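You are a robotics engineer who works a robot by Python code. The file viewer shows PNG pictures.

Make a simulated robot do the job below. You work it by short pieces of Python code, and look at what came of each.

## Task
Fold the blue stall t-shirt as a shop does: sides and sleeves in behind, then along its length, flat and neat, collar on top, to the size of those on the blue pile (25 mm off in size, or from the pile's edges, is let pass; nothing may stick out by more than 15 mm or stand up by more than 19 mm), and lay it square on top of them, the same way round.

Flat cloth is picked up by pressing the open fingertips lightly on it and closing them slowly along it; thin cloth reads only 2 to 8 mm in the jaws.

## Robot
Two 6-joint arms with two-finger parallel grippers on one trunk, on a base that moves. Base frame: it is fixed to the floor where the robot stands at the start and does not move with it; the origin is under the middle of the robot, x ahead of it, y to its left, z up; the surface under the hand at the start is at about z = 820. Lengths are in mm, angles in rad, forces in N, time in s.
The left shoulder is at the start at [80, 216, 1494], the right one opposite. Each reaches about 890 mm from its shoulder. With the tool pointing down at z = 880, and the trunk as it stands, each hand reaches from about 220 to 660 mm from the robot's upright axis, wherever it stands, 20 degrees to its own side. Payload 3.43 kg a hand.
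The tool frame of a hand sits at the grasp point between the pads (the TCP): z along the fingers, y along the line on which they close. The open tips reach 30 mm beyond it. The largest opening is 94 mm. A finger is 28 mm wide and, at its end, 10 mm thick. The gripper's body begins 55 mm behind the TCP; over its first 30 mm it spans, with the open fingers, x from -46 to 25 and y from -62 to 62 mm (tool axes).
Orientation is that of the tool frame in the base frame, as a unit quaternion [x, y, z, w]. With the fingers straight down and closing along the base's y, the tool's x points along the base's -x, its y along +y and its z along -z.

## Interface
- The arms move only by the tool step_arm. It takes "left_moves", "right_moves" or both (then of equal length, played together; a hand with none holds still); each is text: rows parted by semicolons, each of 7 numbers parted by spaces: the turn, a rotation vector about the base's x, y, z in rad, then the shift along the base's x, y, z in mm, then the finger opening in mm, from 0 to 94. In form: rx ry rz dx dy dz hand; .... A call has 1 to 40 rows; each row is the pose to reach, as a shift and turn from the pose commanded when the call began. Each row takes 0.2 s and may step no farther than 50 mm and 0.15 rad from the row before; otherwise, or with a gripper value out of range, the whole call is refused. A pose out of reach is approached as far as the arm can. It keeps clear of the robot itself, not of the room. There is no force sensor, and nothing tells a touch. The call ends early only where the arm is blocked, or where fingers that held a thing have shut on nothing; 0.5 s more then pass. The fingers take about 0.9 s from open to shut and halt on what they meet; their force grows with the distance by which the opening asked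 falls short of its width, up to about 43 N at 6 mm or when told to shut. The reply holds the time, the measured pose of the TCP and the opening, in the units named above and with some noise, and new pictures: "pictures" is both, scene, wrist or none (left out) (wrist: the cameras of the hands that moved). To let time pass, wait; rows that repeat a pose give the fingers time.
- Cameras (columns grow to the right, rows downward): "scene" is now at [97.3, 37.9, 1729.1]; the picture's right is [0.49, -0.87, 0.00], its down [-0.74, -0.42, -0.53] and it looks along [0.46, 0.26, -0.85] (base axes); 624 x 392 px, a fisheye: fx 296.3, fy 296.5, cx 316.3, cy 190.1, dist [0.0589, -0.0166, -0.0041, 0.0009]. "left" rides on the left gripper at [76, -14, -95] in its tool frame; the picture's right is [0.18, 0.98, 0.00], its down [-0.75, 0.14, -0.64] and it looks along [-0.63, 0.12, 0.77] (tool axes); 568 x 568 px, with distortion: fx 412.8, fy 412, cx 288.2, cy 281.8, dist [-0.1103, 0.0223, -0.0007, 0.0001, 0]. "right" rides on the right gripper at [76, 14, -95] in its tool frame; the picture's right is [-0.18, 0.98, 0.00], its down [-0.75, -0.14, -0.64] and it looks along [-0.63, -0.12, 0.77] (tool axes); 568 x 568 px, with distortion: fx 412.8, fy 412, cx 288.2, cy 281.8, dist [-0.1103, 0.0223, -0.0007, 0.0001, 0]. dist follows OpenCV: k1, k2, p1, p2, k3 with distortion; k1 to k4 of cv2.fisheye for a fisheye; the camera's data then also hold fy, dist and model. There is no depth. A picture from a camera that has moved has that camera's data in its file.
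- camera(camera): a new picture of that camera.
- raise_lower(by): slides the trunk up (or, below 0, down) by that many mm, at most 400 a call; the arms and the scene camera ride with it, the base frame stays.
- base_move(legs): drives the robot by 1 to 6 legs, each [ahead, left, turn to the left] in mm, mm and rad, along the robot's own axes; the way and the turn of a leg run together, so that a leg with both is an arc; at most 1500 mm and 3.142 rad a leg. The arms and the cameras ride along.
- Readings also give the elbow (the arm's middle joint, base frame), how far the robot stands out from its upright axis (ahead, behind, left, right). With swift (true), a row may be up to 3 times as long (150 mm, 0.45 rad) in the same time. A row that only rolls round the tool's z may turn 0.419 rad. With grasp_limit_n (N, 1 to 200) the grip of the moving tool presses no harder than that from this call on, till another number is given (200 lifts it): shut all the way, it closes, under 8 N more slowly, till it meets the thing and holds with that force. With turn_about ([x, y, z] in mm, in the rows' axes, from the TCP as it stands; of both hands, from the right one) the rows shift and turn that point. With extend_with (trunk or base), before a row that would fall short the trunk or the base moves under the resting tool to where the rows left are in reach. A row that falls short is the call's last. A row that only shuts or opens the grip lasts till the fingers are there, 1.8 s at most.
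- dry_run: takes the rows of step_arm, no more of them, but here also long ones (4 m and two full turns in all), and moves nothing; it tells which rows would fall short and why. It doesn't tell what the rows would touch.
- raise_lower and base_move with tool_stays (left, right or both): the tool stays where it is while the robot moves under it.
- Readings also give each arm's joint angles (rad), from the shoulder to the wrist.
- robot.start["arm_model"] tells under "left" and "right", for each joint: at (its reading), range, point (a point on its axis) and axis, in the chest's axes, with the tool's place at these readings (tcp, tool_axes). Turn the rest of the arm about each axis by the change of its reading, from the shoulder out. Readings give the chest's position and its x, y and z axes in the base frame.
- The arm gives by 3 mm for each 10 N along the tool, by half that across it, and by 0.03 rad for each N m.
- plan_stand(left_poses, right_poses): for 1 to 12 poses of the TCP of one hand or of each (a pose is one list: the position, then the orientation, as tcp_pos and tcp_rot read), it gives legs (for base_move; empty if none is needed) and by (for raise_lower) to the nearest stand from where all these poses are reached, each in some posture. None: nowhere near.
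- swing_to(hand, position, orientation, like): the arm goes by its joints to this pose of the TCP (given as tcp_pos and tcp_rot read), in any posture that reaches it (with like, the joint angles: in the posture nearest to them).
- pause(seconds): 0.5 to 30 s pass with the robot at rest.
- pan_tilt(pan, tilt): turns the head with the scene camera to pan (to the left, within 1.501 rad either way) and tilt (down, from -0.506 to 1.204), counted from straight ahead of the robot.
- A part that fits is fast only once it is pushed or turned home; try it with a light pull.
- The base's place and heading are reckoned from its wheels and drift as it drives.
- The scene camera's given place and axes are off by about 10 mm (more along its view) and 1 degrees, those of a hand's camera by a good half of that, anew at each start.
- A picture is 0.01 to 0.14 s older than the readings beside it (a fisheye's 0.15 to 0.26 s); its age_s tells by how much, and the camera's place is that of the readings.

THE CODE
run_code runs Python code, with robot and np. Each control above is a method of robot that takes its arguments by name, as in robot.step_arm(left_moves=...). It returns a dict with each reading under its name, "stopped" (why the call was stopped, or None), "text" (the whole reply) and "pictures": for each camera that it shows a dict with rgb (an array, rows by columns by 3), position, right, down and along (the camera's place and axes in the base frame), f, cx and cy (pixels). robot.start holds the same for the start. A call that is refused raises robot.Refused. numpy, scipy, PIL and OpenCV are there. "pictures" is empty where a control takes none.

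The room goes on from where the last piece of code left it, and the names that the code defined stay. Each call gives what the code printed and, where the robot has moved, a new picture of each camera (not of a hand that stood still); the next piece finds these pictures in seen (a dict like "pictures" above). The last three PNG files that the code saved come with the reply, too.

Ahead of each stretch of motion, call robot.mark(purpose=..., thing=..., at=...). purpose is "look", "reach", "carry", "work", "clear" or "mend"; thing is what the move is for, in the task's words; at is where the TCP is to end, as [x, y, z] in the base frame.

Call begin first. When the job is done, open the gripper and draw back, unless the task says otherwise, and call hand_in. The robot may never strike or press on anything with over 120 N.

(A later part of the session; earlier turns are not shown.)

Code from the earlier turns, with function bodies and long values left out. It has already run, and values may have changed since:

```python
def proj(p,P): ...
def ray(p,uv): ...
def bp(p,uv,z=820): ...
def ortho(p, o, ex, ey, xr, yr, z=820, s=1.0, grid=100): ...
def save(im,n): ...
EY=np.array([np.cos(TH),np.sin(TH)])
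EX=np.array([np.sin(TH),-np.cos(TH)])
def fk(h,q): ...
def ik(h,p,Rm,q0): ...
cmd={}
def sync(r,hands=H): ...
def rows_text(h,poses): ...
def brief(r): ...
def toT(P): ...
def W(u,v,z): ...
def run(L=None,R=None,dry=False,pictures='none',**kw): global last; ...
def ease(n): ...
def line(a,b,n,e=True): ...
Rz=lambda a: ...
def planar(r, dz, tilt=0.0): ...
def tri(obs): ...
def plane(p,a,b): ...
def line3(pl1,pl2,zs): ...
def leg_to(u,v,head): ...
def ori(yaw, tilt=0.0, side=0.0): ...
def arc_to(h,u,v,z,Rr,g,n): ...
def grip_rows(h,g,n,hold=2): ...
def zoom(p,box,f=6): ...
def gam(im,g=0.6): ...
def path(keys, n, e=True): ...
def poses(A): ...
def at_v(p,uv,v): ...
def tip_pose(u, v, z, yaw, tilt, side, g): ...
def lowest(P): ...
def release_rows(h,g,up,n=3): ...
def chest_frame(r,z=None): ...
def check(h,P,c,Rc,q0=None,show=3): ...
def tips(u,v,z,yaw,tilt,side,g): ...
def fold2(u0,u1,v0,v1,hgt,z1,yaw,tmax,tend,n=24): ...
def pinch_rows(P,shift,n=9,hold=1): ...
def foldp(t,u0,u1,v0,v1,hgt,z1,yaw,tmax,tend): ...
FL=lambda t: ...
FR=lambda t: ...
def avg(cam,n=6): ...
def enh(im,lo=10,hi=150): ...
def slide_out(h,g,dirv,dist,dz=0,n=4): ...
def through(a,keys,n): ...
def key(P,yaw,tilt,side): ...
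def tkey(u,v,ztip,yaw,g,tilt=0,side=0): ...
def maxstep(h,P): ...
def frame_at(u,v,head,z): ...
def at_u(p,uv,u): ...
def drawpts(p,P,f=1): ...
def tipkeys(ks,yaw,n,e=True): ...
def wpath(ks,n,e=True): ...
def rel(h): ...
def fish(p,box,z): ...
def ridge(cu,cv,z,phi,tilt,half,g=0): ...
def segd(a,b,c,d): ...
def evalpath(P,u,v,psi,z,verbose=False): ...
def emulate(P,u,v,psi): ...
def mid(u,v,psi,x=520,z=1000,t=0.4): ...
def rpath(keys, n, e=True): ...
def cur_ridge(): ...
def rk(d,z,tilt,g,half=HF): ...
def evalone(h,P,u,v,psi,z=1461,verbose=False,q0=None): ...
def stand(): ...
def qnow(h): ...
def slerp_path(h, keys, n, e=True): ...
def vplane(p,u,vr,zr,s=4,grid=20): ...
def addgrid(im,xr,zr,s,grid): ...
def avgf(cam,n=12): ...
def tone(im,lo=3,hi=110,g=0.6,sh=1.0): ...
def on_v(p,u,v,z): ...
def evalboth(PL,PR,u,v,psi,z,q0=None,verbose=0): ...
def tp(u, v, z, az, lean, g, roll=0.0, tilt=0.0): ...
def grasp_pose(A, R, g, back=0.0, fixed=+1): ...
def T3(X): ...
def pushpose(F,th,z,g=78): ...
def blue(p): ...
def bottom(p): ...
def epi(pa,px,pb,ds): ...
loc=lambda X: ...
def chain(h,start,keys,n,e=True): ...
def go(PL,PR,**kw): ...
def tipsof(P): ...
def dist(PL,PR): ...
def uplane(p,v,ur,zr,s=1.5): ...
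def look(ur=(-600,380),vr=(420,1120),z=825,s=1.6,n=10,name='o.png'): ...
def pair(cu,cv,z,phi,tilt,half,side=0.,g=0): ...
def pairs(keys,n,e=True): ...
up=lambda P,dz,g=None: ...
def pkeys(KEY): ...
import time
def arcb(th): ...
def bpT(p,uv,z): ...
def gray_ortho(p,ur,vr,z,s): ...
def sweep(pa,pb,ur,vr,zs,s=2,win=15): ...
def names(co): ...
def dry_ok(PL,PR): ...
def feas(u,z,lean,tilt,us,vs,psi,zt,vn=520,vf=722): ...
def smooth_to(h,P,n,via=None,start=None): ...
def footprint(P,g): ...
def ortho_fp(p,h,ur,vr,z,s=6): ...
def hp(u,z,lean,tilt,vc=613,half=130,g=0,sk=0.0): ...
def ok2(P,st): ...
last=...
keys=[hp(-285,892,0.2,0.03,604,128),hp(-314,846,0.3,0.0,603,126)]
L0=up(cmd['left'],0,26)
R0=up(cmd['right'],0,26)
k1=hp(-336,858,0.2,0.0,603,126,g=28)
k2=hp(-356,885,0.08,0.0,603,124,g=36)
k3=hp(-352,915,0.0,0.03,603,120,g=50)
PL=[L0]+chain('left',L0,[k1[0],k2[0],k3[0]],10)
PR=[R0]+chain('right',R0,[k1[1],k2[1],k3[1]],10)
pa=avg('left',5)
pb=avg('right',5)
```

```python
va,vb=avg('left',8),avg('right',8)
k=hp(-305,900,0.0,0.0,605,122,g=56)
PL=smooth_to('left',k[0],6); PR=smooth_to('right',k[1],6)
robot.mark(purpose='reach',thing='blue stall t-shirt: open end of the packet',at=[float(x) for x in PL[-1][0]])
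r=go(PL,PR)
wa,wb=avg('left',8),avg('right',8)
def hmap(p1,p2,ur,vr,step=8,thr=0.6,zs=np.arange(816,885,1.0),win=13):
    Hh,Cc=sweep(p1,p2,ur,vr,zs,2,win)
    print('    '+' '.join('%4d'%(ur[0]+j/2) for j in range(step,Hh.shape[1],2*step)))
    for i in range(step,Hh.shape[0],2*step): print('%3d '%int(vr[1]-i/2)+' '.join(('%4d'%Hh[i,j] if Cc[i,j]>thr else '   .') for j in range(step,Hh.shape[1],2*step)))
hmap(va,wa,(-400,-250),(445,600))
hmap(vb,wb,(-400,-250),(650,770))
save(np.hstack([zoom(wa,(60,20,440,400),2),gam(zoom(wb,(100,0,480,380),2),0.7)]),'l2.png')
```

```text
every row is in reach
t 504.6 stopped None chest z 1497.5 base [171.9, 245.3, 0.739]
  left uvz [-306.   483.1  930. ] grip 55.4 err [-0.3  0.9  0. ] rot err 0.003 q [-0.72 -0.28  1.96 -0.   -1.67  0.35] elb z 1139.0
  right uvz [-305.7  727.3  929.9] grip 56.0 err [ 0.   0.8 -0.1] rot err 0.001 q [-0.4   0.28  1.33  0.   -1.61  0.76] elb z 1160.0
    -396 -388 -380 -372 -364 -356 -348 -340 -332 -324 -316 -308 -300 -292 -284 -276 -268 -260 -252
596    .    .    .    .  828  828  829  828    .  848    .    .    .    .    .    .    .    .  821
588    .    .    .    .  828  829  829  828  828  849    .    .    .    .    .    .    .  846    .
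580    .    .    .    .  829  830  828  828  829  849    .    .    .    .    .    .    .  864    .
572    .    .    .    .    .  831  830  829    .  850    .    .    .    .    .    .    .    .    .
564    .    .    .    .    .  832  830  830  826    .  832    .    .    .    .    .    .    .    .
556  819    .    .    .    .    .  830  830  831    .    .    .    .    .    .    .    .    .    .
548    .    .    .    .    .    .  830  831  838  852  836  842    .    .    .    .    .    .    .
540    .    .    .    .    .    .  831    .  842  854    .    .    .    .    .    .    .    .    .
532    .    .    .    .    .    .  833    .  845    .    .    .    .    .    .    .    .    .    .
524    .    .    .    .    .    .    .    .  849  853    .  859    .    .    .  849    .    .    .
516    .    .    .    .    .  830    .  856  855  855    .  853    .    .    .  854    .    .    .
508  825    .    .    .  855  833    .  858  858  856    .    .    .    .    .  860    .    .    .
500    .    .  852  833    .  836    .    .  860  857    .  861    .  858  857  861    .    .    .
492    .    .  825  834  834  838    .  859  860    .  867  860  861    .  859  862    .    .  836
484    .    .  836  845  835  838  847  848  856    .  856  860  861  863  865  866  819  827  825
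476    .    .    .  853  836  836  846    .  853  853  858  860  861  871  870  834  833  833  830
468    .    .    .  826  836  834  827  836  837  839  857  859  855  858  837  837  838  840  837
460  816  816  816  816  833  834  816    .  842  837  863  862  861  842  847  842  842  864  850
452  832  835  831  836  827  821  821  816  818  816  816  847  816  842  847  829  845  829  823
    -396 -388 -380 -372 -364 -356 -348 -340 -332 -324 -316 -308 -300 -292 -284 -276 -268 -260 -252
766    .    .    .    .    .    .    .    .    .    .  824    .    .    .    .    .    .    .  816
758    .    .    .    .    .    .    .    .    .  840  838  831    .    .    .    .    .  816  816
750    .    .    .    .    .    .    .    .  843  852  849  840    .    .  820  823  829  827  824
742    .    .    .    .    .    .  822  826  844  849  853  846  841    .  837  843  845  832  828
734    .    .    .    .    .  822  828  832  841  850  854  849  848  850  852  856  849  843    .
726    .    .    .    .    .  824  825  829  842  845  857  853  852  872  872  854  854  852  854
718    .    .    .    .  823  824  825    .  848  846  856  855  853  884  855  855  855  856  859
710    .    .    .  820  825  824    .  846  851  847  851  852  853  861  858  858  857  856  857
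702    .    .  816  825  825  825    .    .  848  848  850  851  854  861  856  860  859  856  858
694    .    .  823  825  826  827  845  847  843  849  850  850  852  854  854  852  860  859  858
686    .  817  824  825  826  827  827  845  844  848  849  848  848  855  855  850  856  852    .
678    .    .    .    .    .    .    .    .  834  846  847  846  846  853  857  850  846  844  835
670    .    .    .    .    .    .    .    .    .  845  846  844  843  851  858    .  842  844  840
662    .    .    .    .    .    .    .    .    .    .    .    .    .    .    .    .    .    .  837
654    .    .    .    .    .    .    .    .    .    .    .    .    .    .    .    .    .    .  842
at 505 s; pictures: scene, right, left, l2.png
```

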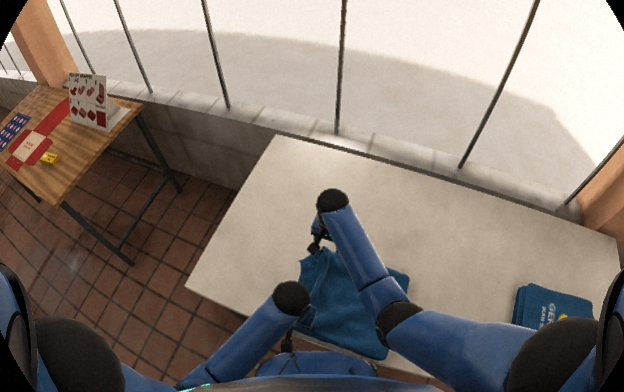

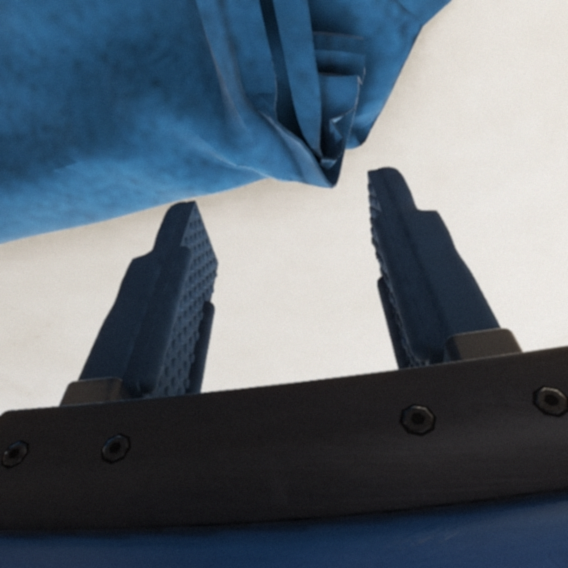

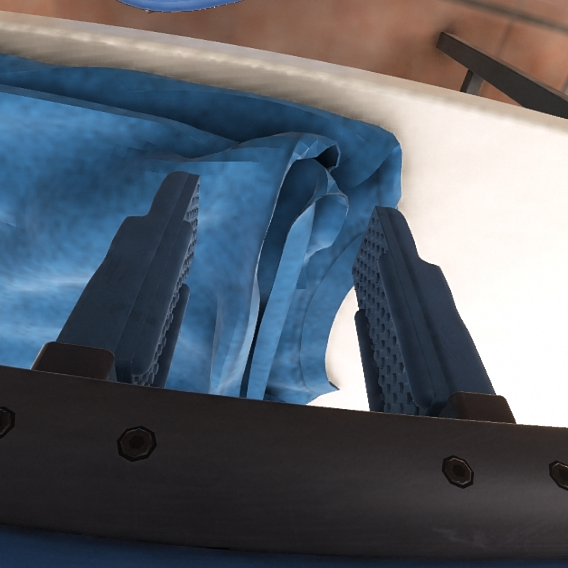

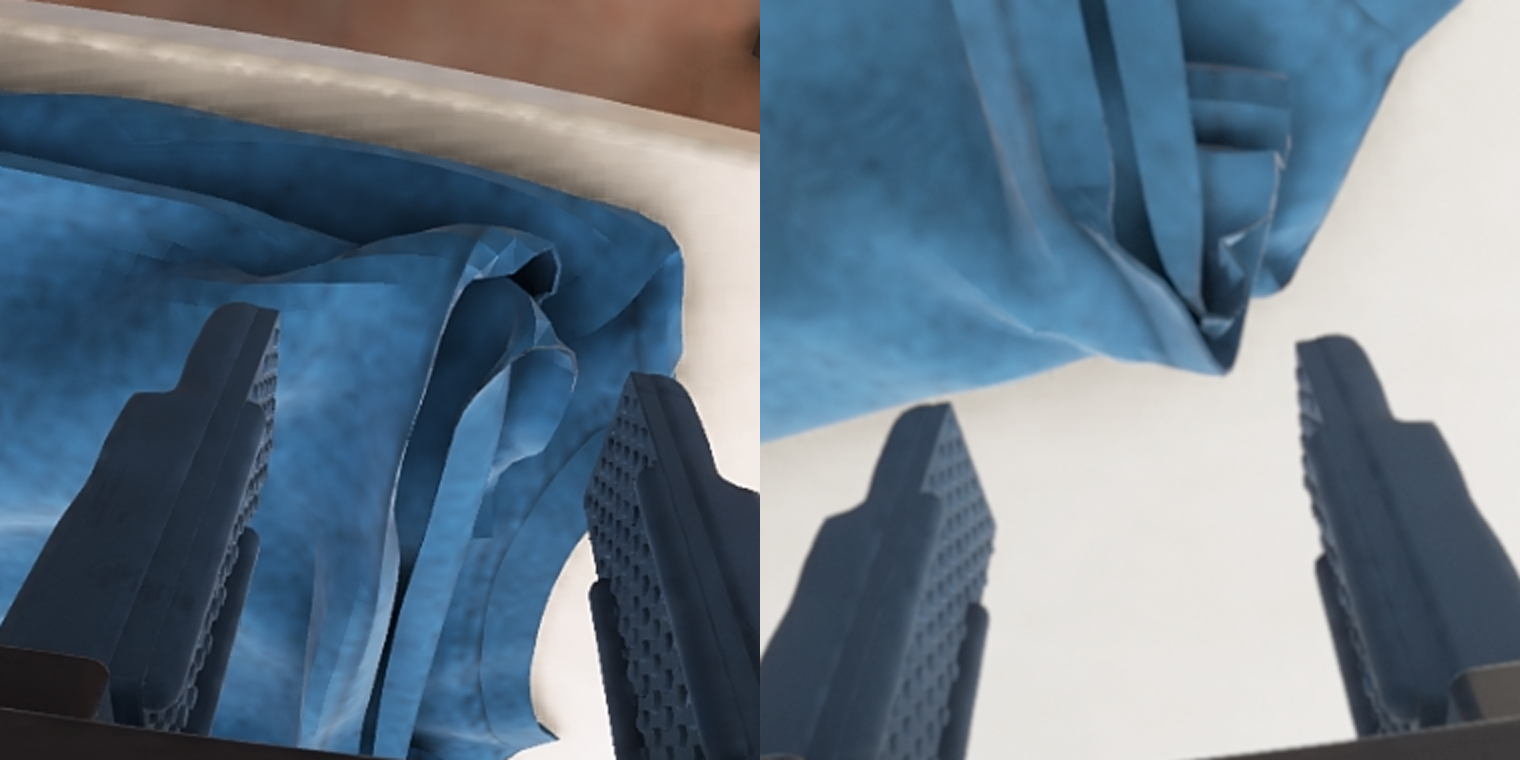

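```python
hmap(va,wa,(-280,-60),(450,700),step=12,thr=0.55,win=20)
hmap(vb,wb,(-280,-120),(640,770),step=12,thr=0.55,win=20)
print(T3(va['position']),T3(wa['position']),T3(vb['position']),T3(wb['position']))
save(np.hstack([gam(wa['rgb'],0.8),gam(wb['rgb'],0.7)]),'l2.png')
ps=avgf('scene',12)
save(tone(zoom(ps,(270,235,430,375),7),lo=0,hi=190,g=0.7,sh=0.8),'s.png')
```

```text
-274 -262 -250 -238 -226 -214 -202 -190 -178 -166 -154 -142 -130 -118 -106  -94  -82  -70
694    .    .    .    .    .    .    .    .    .    .    .    .    .    .    .    .    .    .
682    .    .    .    .    .    .    .    .    .    .    .    .    .    .    .    .    .    .
670    .    .    .    .    .    .    .    .    .    .    .    .    .    .    .    .    .    .
658    .    .    .    .    .    .    .    .    .    .    .    .    .    .    .    .    .    .
646    .    .    .    .    .    .    .    .    .    .    .    .    .    .    .    .    .    .
634    .    .    .    .    .    .    .    .    .    .    .    .    .    .    .    .    .    .
622    .    .    .    .    .    .    .    .    .    .    .    .    .    .    .    .    .    .
610    .    .    .    .    .    .    .    .    .    .    .    .    .    .    .    .    .    .
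598    .    .    .    .    .    .    .    .    .    .    .    .    .    .    .    .    .    .
586    .    .  869    .    .    .    .    .    .    .    .    .    .    .    .    .    .    .
574    .    .    .    .    .    .    .    .    .    .    .    .    .    .    .    .    .    .
562    .    .    .    .    .    .    .    .    .    .    .    .    .    .    .    .    .    .
550    .    .    .    .    .    .    .    .    .    .    .    .    .    .    .    .    .    .
538    .    .    .    .    .    .    .    .    .    .    .    .    .    .    .    .    .    .
526    .    .    .    .    .    .    .    .    .    .    .    .    .    .    .    .    .    .
514    .    .    .    .    .    .    .    .    .    .    .    .    .    .    .    .    .    .
502    .    .    .    .    .    .    .    .    .    .    .    .    .    .    .    .    .    .
490    .  816  840  849  845  816    .    .    .    .    .    .    .    .    .    .    .    .
478  830  832  827  816  817  817    .    .    .    .    .    .    .    .    .    .    .    .
466  840  840  840  845  837    .    .    .    .    .    .    .    .    .    .    .    .    .
454  845  843  839  846  833  819    .    .    .    .    .    .    .    .    .    .    .    .
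    -274 -262 -250 -238 -226 -214 -202 -190 -178 -166 -154 -142 -130
764    .    .    .    .    .    .  816  820  816  816    .    .    .
752  816  822    .    .  816  830  839  831  830  816    .    .    .
740  848  835    .    .  848  853  848  839    .    .    .    .    .
728  854  849    .  877  854  854    .    .    .    .    .    .    .
716  856  856  858  858  858  851    .    .    .    .    .    .    .
704  859  857  859  862  857    .    .    .    .    .    .    .    .
692  851  858  858  855    .    .    .    .    .    .    .    .    .
680  848  852    .    .    .    .    .    .    .    .    .    .    .
668    .  843  839    .    .    .    .    .    .    .    .    .    .
656    .    .    .    .    .    .    .    .    .    .    .    .    .
644    .    .    .    .    .    .    .    .    .    .    .    .    .
[-339.4  403.1 1038.1] [-292.2  406.8 1025.3] [-367.1  643.7 1037.1] [-319.8  652.2 1024.8]
at 505 s; pictures: l2.png, s.png
```

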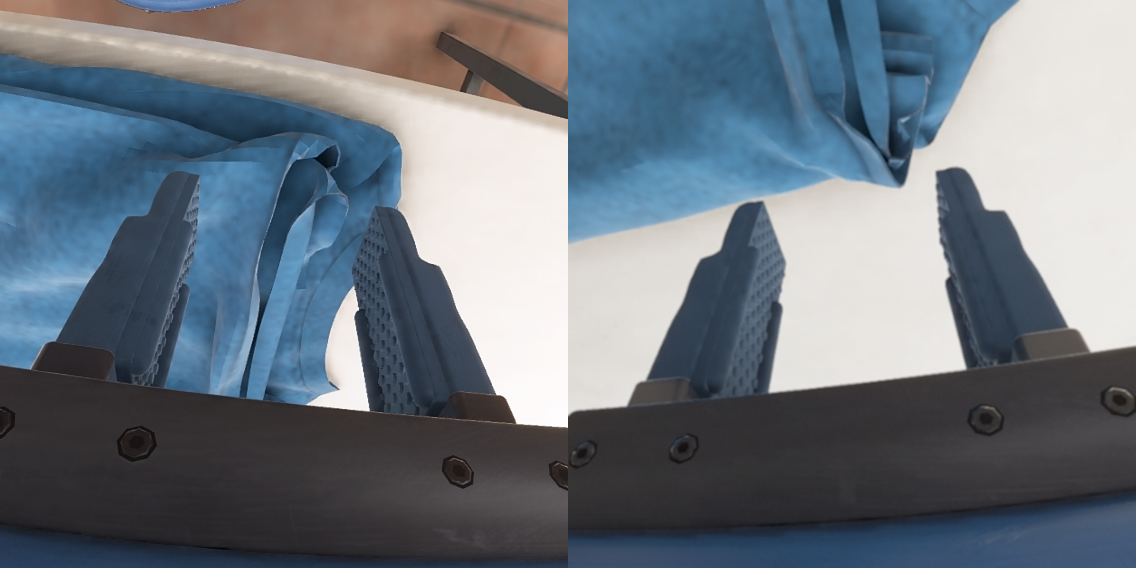

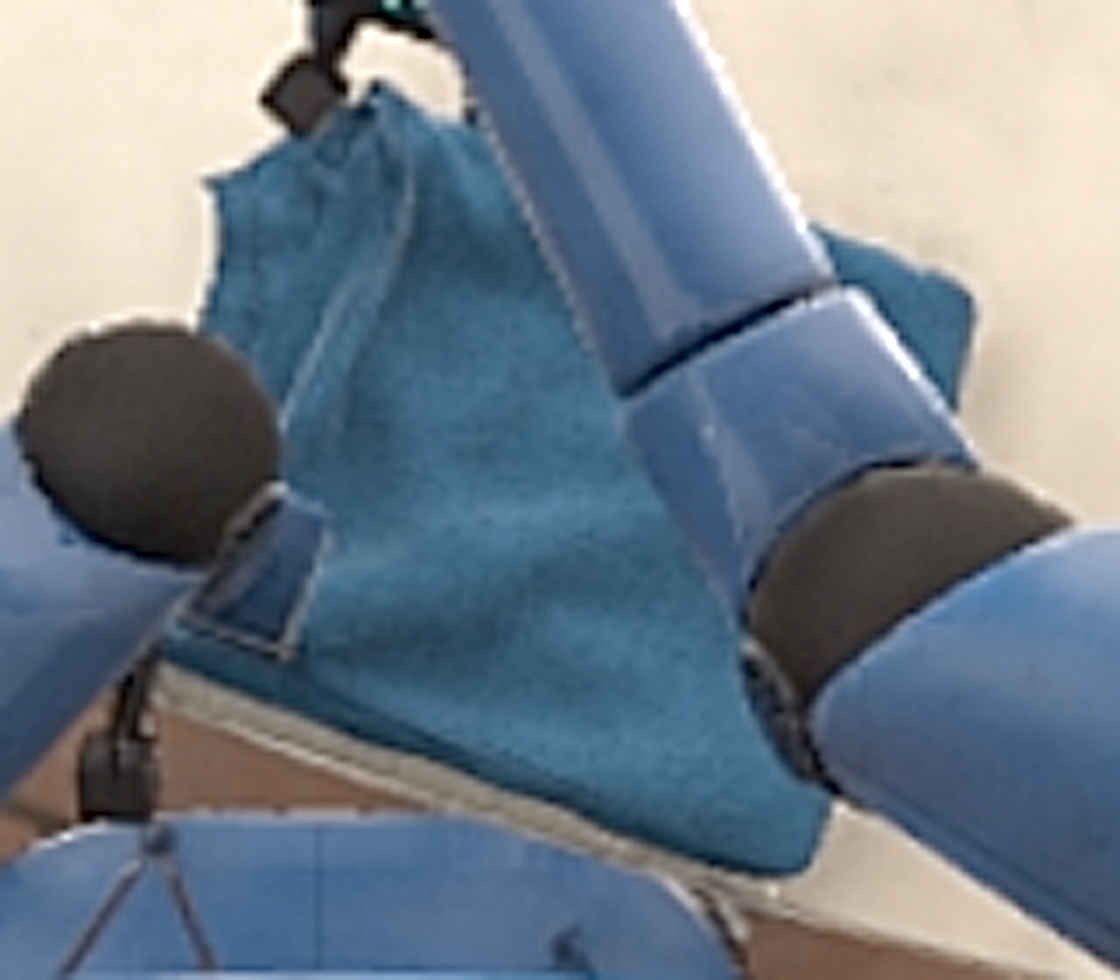

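```python
gn=66
Ln=tp(-319,520,839,0,0,gn); Rn=tp(-319,697,835,0,0,gn)
PL=smooth_to('left',up(Ln,28),6)+smooth_to('left',Ln,4,start=up(Ln,28))
PR=smooth_to('right',up(Rn,32),6)+smooth_to('right',Rn,4,start=up(Rn,32))
robot.mark(purpose='reach',thing='blue stall t-shirt: hem edge, to lay it flush with the shoulders',at=[float(x) for x in Ln[0]])
r=go(PL,PR)
pa=avg('left',4); pb=avg('right',4)
save(np.hstack([zoom(pa,(100,0,480,380),2),gam(zoom(pb,(100,0,480,380),2),0.7)]),'l2.png')
```

```text
every row is in reach
t 507.0 stopped None chest z 1497.5 base [171.9, 245.3, 0.739]
  left uvz [-319.5  519.8  869.2] grip 66.2 err [-0.4  0.3  0.2] rot err 0.003 q [-0.63 -0.18  1.68  0.   -1.5   0.26] elb z 1135.0
  right uvz [-319.8  697.1  865.2] grip 66.1 err [-0.2  0.8  0.2] rot err 0.004 q [-0.47  0.29  1.12 -0.   -1.4   0.83] elb z 1160.0
at 507 s; pictures: scene, right, left, l2.png
```

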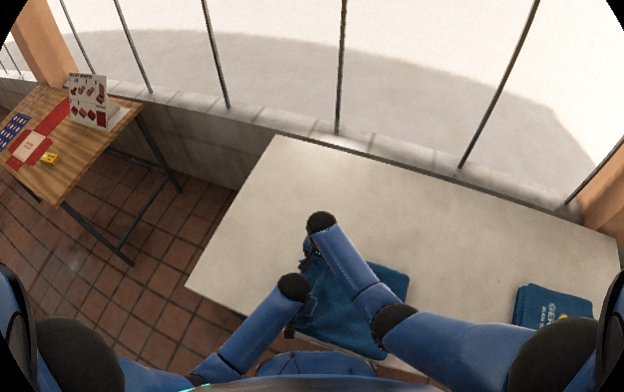

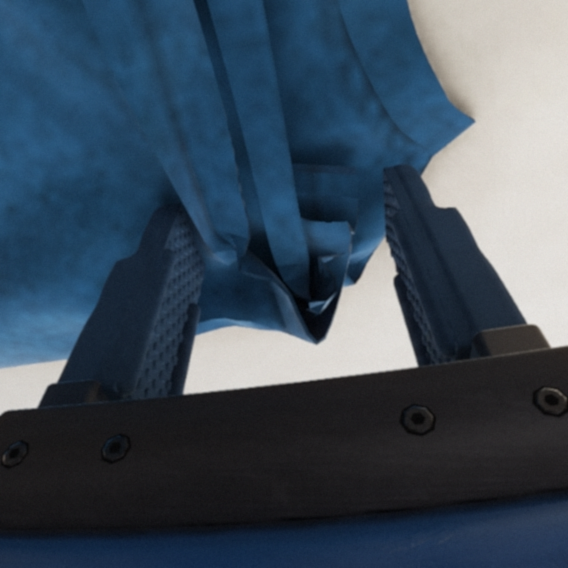

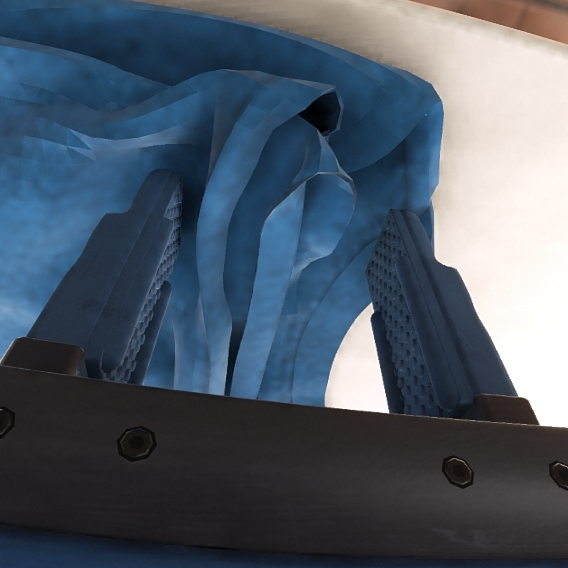

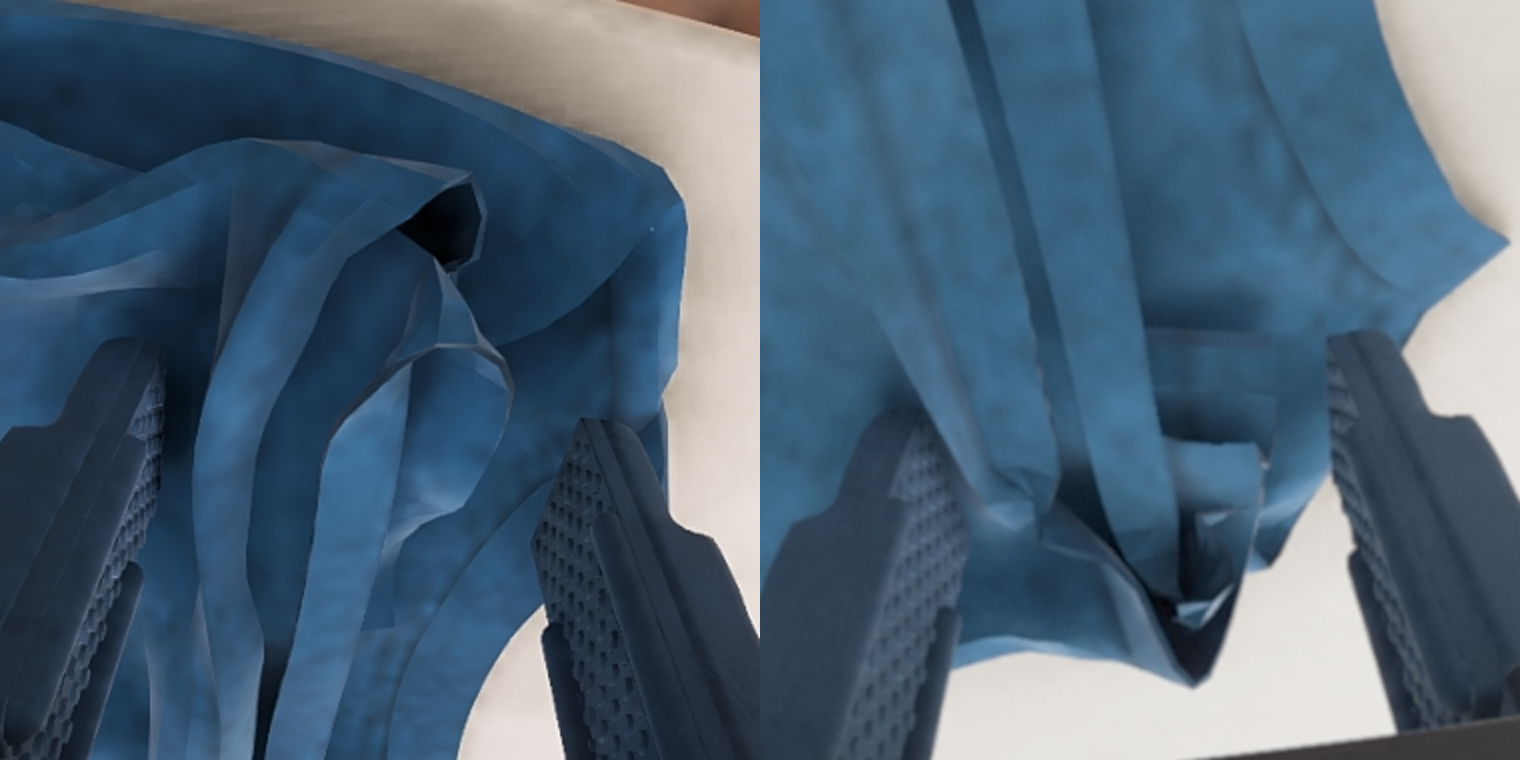

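```python
PL=[];PR=[]
for f,b in ((.8,0.05),(.6,.25),(.42,.45),(.25,.65),(0,.85),(0,1),(0,1)):
    PL.append(tp(-319-15*b,520,839,0,0,round(gn*f))); PR.append(tp(-319-15*b,697,835,0,0,round(gn*f)))
robot.mark(purpose='work',thing='blue stall t-shirt: lay the hem flush with the shoulders',at=[float(x) for x in PL[-1][0]])
r=go(PL,PR)
if r is not None and r['stopped']:
    sync(last); r=go([up(cmd['left'],0,0)],[up(cmd['right'],0,0)])
pa=avg('left',4); pb=avg('right',4)
save(np.hstack([zoom(pa,(100,0,480,380),2),gam(zoom(pb,(100,0,480,380),2),0.7)]),'l2.png')
p=look((-460,100),(420,820),832,2.4,n=10)
```

```text
every row is in reach
t 509.7 stopped None chest z 1497.5 base [171.9, 245.4, 0.739]
  left uvz [-334.5  520.2  869.5] grip 5.0 err [-0.   0.5  0.5] rot err 0.005 q [-0.57 -0.19  1.69  0.   -1.5   0.21] elb z 1135.0
  right uvz [-334.7  697.   866. ] grip 7.7 err [-0.3  0.6  1. ] rot err 0.002 q [-0.49  0.32  1.06 -0.   -1.39  0.86] elb z 1166.0
at 510 s; pictures: scene, right, left, l2.png, o.png
```

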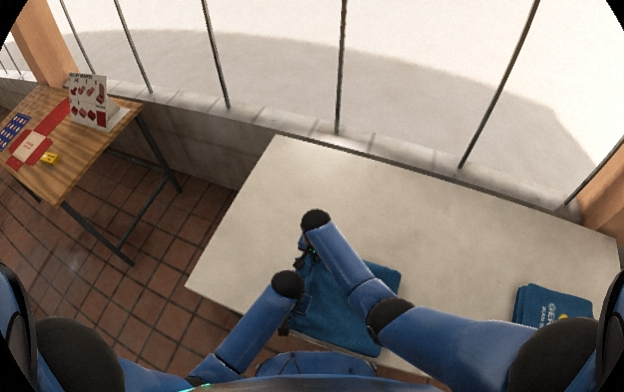

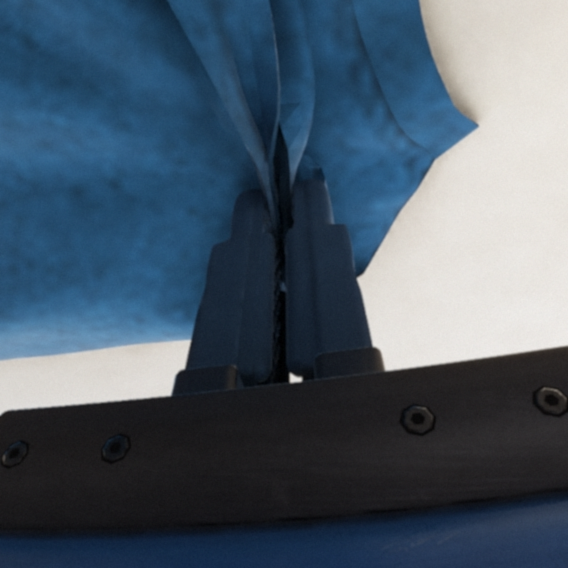

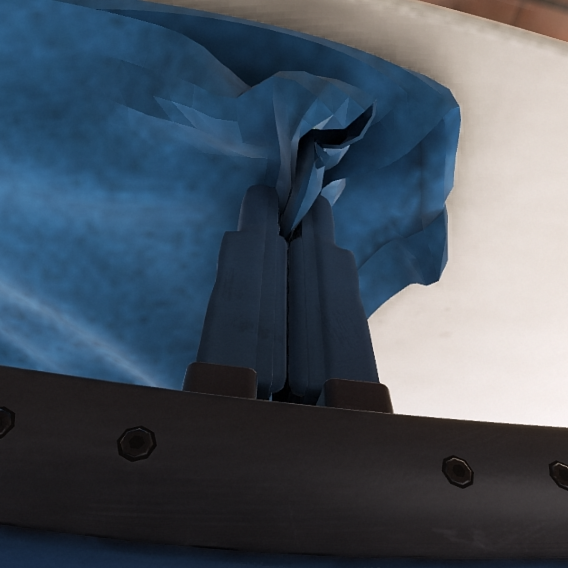

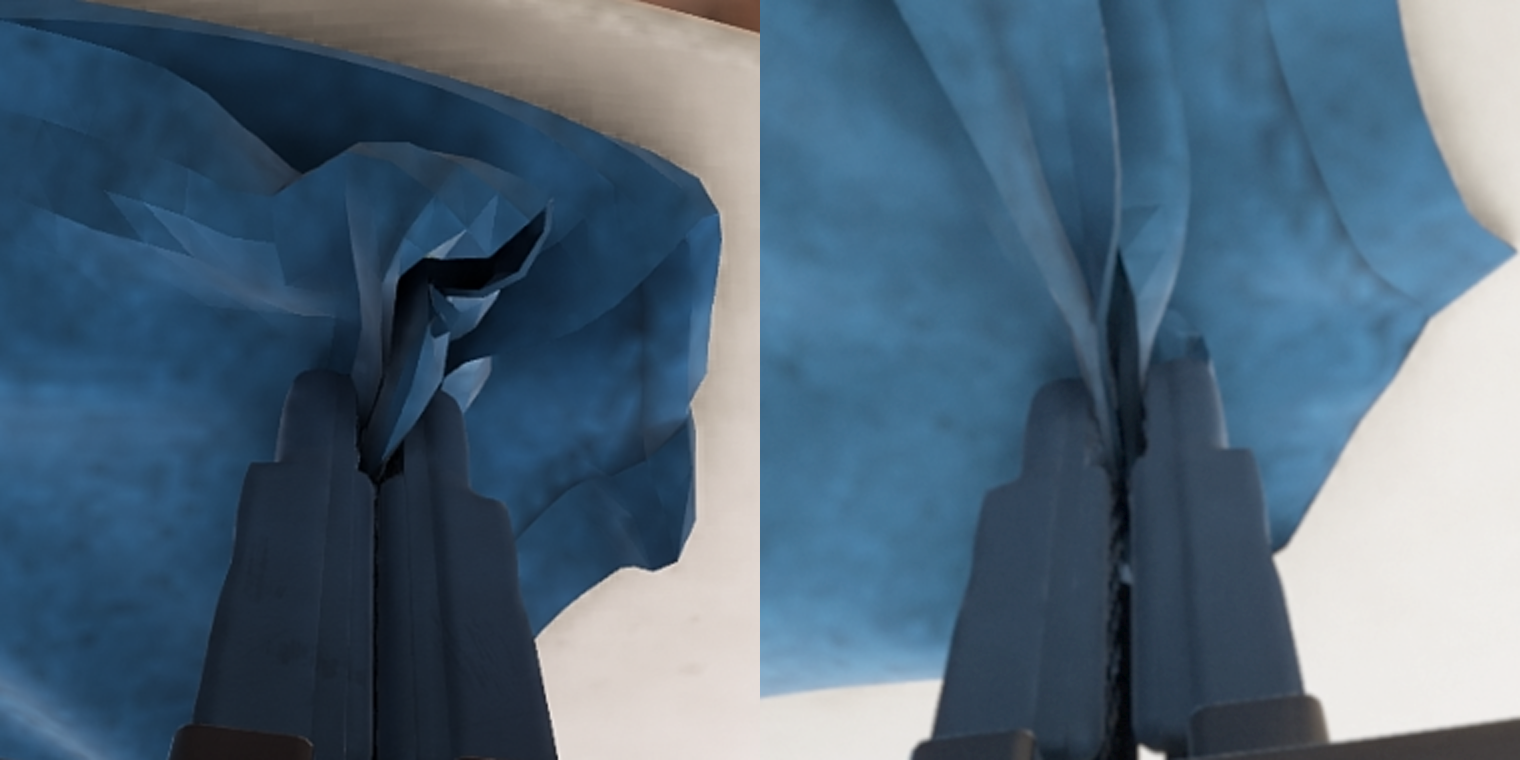

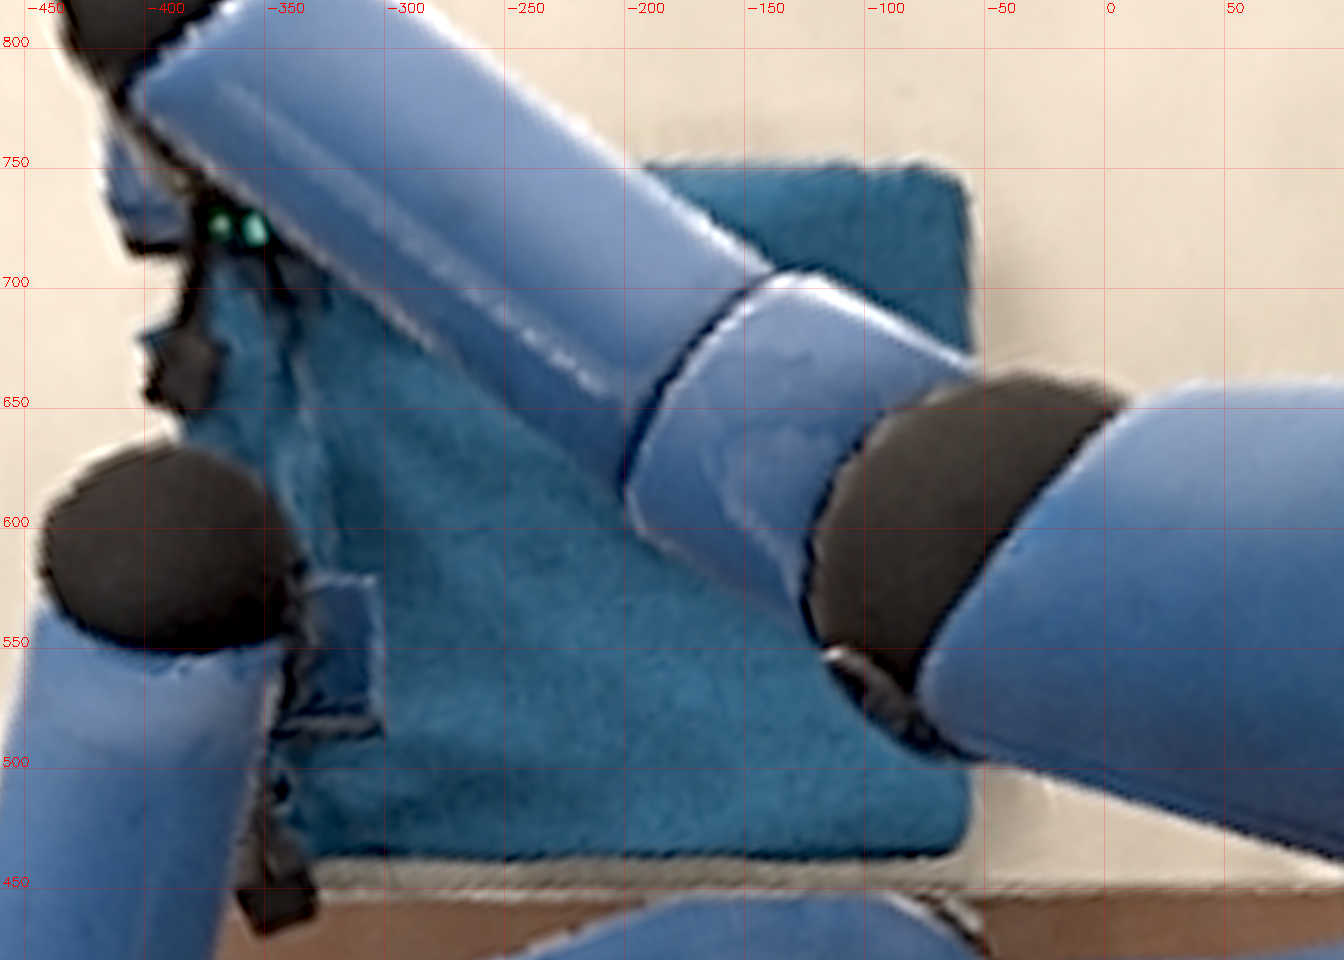

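```python
pa0,pb0=pa,pb
def two(u,zl,zr,lean,g,vl=520,vr=697): return tp(u,vl,zl,0,lean,g),tp(u,vr,zr,0,lean,g)
k0=two(-343,840,837,0.0,24)
ks_=[two(-368,843,840,0.05,24),two(-385,856,852,0.05,26,516,700),two(-385,890,888,0,36,503,710),two(-368,900,900,0,46,488,720)]
a0=[tp(-334,520,840,0,0,14),tp(-334,697,837,0,0,14)]
PL=[a0[0],k0[0]]+chain('left',k0[0],[k[0] for k in ks_],12); PR=[a0[1],k0[1]]+chain('right',k0[1],[k[1] for k in ks_],12)
robot.mark(purpose='clear',thing='blue stall t-shirt: let go of the hem',at=[float(x) for x in PL[-1][0]])
r=go(PL,PR)
va,vb=avg('left',8),avg('right',8)
save(np.hstack([ortho(va,W(0,0,0),EX,EY,(-430,-270),(440,600),z=836,s=4.5,grid=10),gam(ortho(vb,W(0,0,0),EX,EY,(-430,-270),(620,780),z=836,s=4.5,grid=10),0.7)]),'l2.png')
p=look((-460,100),(420,820),832,2.4,n=10)
```

```text
every row is in reach
t 513.2 stopped None chest z 1497.5 base [171.9, 245.3, 0.739]
  left uvz [-369.2  488.1  929.8] grip 46.1 err [-0.3  1.2 -0.2] rot err 0.003 q [-0.47 -0.31  1.98 -0.   -1.66  0.1 ] elb z 1141.0
  right uvz [-368.   720.1  930.5] grip 45.5 err [0.1 0.  0.5] rot err 0.002 q [-0.5   0.41  1.14  0.   -1.55  0.86] elb z 1180.0
at 513 s; pictures: scene, right, left, l2.png, o.png
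```

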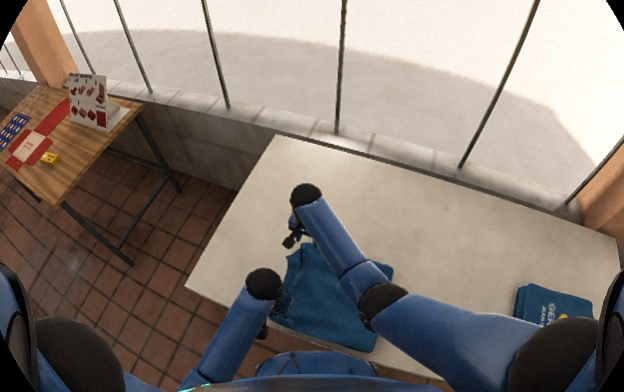

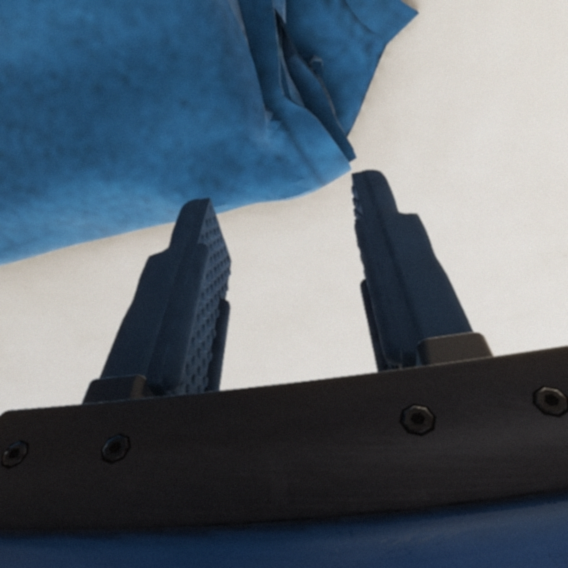

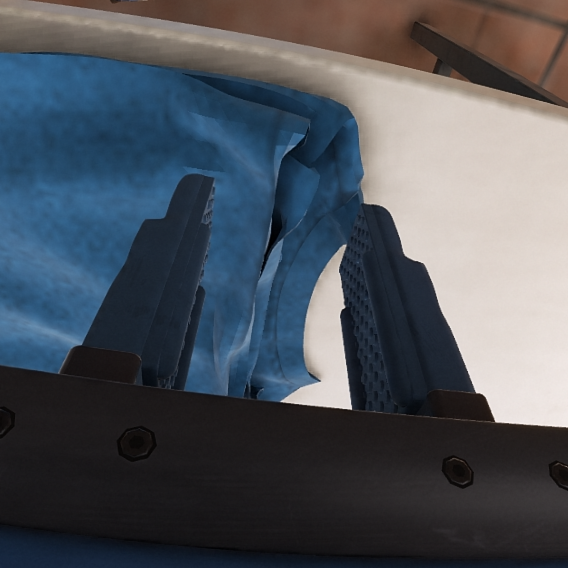

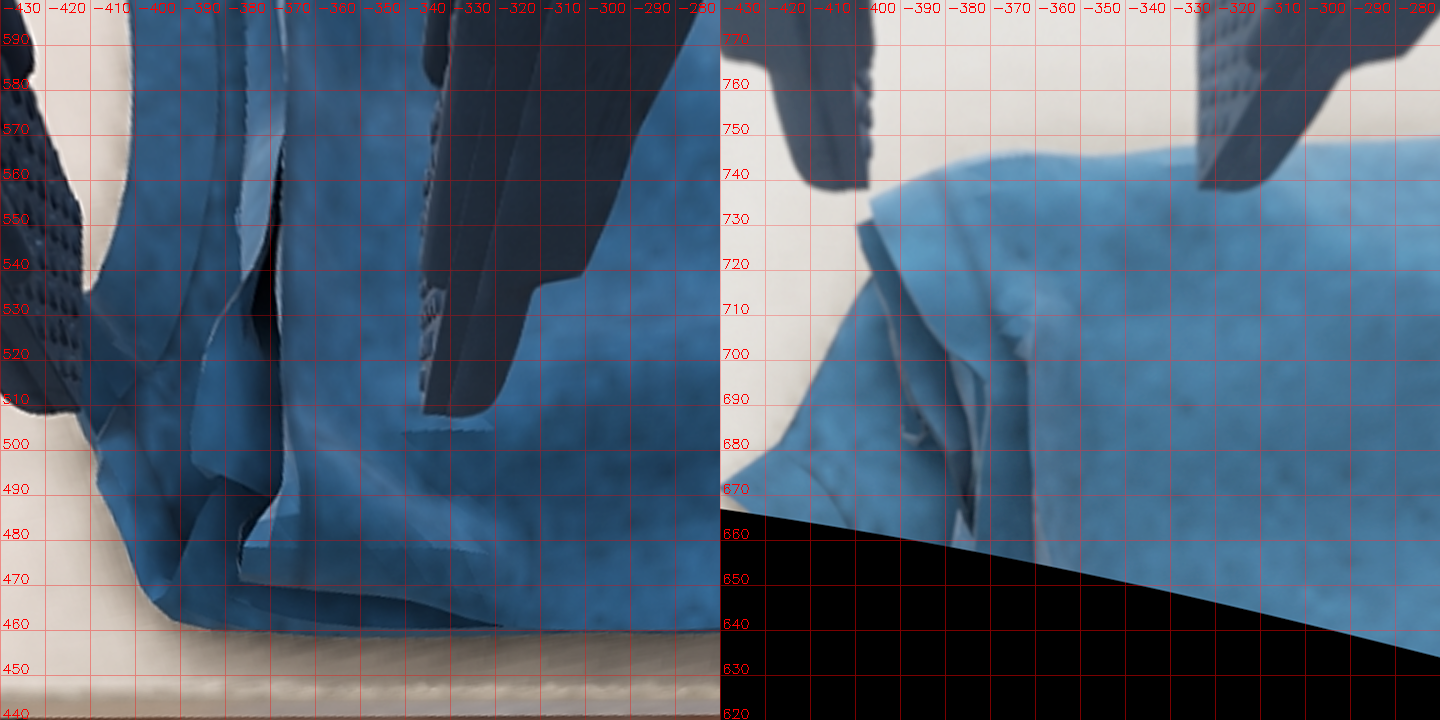

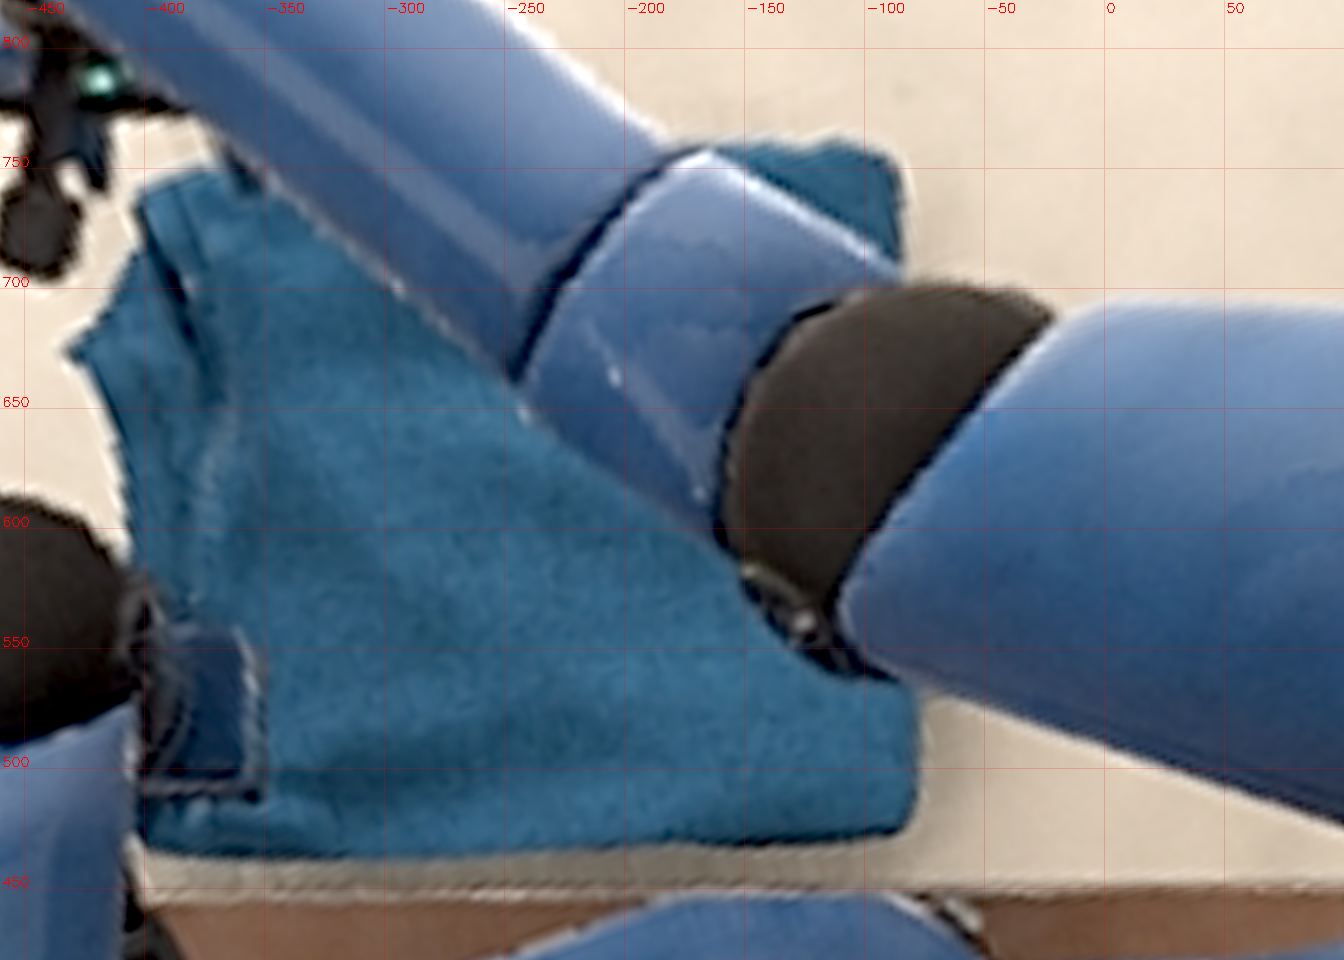

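```python
def gp(cu,cv,z,lean,tilt=0.0,az=-0.04,half=123,g=0):
    n=np.array([-np.sin(az),np.cos(az)])
    a=np.array([cu,cv])-half*n; b=np.array([cu,cv])+half*n
    return tp(a[0],a[1],z,az,lean,g,0,tilt),tp(b[0],b[1],z,az,lean,g,0,tilt)
def legok(u,v): return np.hypot(u-950,v-500)>=325 and v<=252
res=[]
t0=time.time()
for us in (760,820,880,940,1000,1060):
  for vs in (140,175,215,250):
    if not legok(us,vs): continue
    for psi in (0.3,0.5,0.7,0.9):
        st=(us,vs,psi,1500)
        ap=[l for l in (-.7,-.9,-1.1) if ok2(gp(392,681,1195,l,0.15),st)[0]]
        mid=[l for l in (-.6,-.9,-1.1) if ok2(gp(530,675,1040,l,0.05),st)[0]]
        en=[l for l in (-.5,-.7,-.9,-1.1) if ok2(gp(675,669,895,l),st)[0] and ok2(gp(715,667,905,l),st)[0]]
        en2=[l for l in (-.5,-.7,-.9,-1.1) if ok2(gp(675,669,895,l),st[:3]+(1400,))[0] and ok2(gp(715,667,905,l),st[:3]+(1400,))[0]]
        if (ap and mid) or en or en2: print(st[:3],'apex',ap,'mid',mid,'end',en,'end(1400)',en2)
print(time.time()-t0)
```

```text
(760, 140, 0.5) apex [-0.9, -1.1] mid [-0.6] end [] end(1400) []
(820, 140, 0.3) apex [-0.9, -1.1] mid [-0.6, -0.9, -1.1] end [] end(1400) []
(820, 140, 0.5) apex [-0.7, -0.9, -1.1] mid [-0.6, -0.9, -1.1] end [] end(1400) []
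(820, 140, 0.7) apex [-0.7, -0.9, -1.1] mid [-0.6] end [] end(1400) []
(820, 175, 0.3) apex [-0.9, -1.1] mid [-0.6, -0.9, -1.1] end [] end(1400) []
(820, 175, 0.5) apex [-0.9, -1.1] mid [-0.6, -0.9] end [] end(1400) []
(820, 175, 0.7) apex [-0.7, -0.9, -1.1] mid [-0.6] end [] end(1400) []
(880, 140, 0.5) apex [-0.9, -1.1] mid [-0.6, -0.9, -1.1] end [] end(1400) []
(880, 140, 0.7) apex [-0.7, -0.9, -1.1] mid [-0.6, -0.9, -1.1] end [] end(1400) []
(880, 140, 0.9) apex [-0.7, -0.9, -1.1] mid [-0.6] end [] end(1400) []
(880, 175, 0.3) apex [] mid [-0.6, -0.9, -1.1] end [-0.5] end(1400) []
(880, 175, 0.5) apex [-0.7, -0.9, -1.1] mid [-0.6, -0.9, -1.1] end [] end(1400) []
(880, 175, 0.7) apex [-0.7, -0.9, -1.1] mid [-0.6, -0.9] end [] end(1400) []
(880, 175, 0.9) apex [-0.7, -0.9, -1.1] mid [-0.6] end [] end(1400) []
(940, 140, 0.3) apex [] mid [] end [] end(1400) [-0.7, -0.9]
(940, 140, 0.5) apex [] mid [] end [] end(1400) [-0.5, -0.7]
(940, 140, 0.7) apex [-0.7, -0.9, -1.1] mid [-0.6, -0.9, -1.1] end [] end(1400) []
(940, 140, 0.9) apex [-0.7, -0.9, -1.1] mid [-0.6, -0.9, -1.1] end [] end(1400) []
(940, 175, 0.5) apex [] mid [-0.6, -0.9, -1.1] end [-0.5] end(1400) [-0.5]
(940, 175, 0.7) apex [-0.7, -0.9, -1.1] mid [-0.6, -0.9, -1.1] end [] end(1400) []
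(940, 175, 0.9) apex [-0.7, -0.9, -1.1] mid [-0.6, -0.9] end [] end(1400) []
(1000, 140, 0.5) apex [] mid [] end [] end(1400) [-0.5, -0.7, -0.9, -1.1]
(1000, 140, 0.7) apex [] mid [-0.9] end [] end(1400) [-0.5, -0.7]
(1000, 140, 0.9) apex [-0.9, -1.1] mid [-0.6, -0.9, -1.1] end [-0.5] end(1400) []
(1000, 175, 0.3) apex [] mid [] end [] end(1400) [-0.7, -0.9]
(1000, 175, 0.5) apex [] mid [] end [] end(1400) [-0.5, -0.7, -0.9]
(1000, 175, 0.7) apex [] mid [-0.6, -0.9, -1.1] end [-0.5] end(1400) [-0.5]
(1000, 175, 0.9) apex [-0.7, -0.9, -1.1] mid [-0.6, -0.9, -1.1] end [] end(1400) []
(1060, 140, 0.7) apex [] mid [] end [] end(1400) [-0.5, -0.7, -0.9, -1.1]
(1060, 140, 0.9) apex [] mid [-0.9, -1.1] end [-0.5, -0.7] end(1400) [-0.5, -0.7]
(1060, 175, 0.5) apex [] mid [] end [] end(1400) [-0.5, -0.7, -0.9, -1.1]
(1060, 175, 0.7) apex [] mid [] end [] end(1400) [-0.5, -0.7, -0.9]
(1060, 175, 0.9) apex [] mid [-0.6, -0.9, -1.1] end [-0.5] end(1400) [-0.5]
24.59818196296692
at 513 s; pictures: none, as the robot has not moved
```

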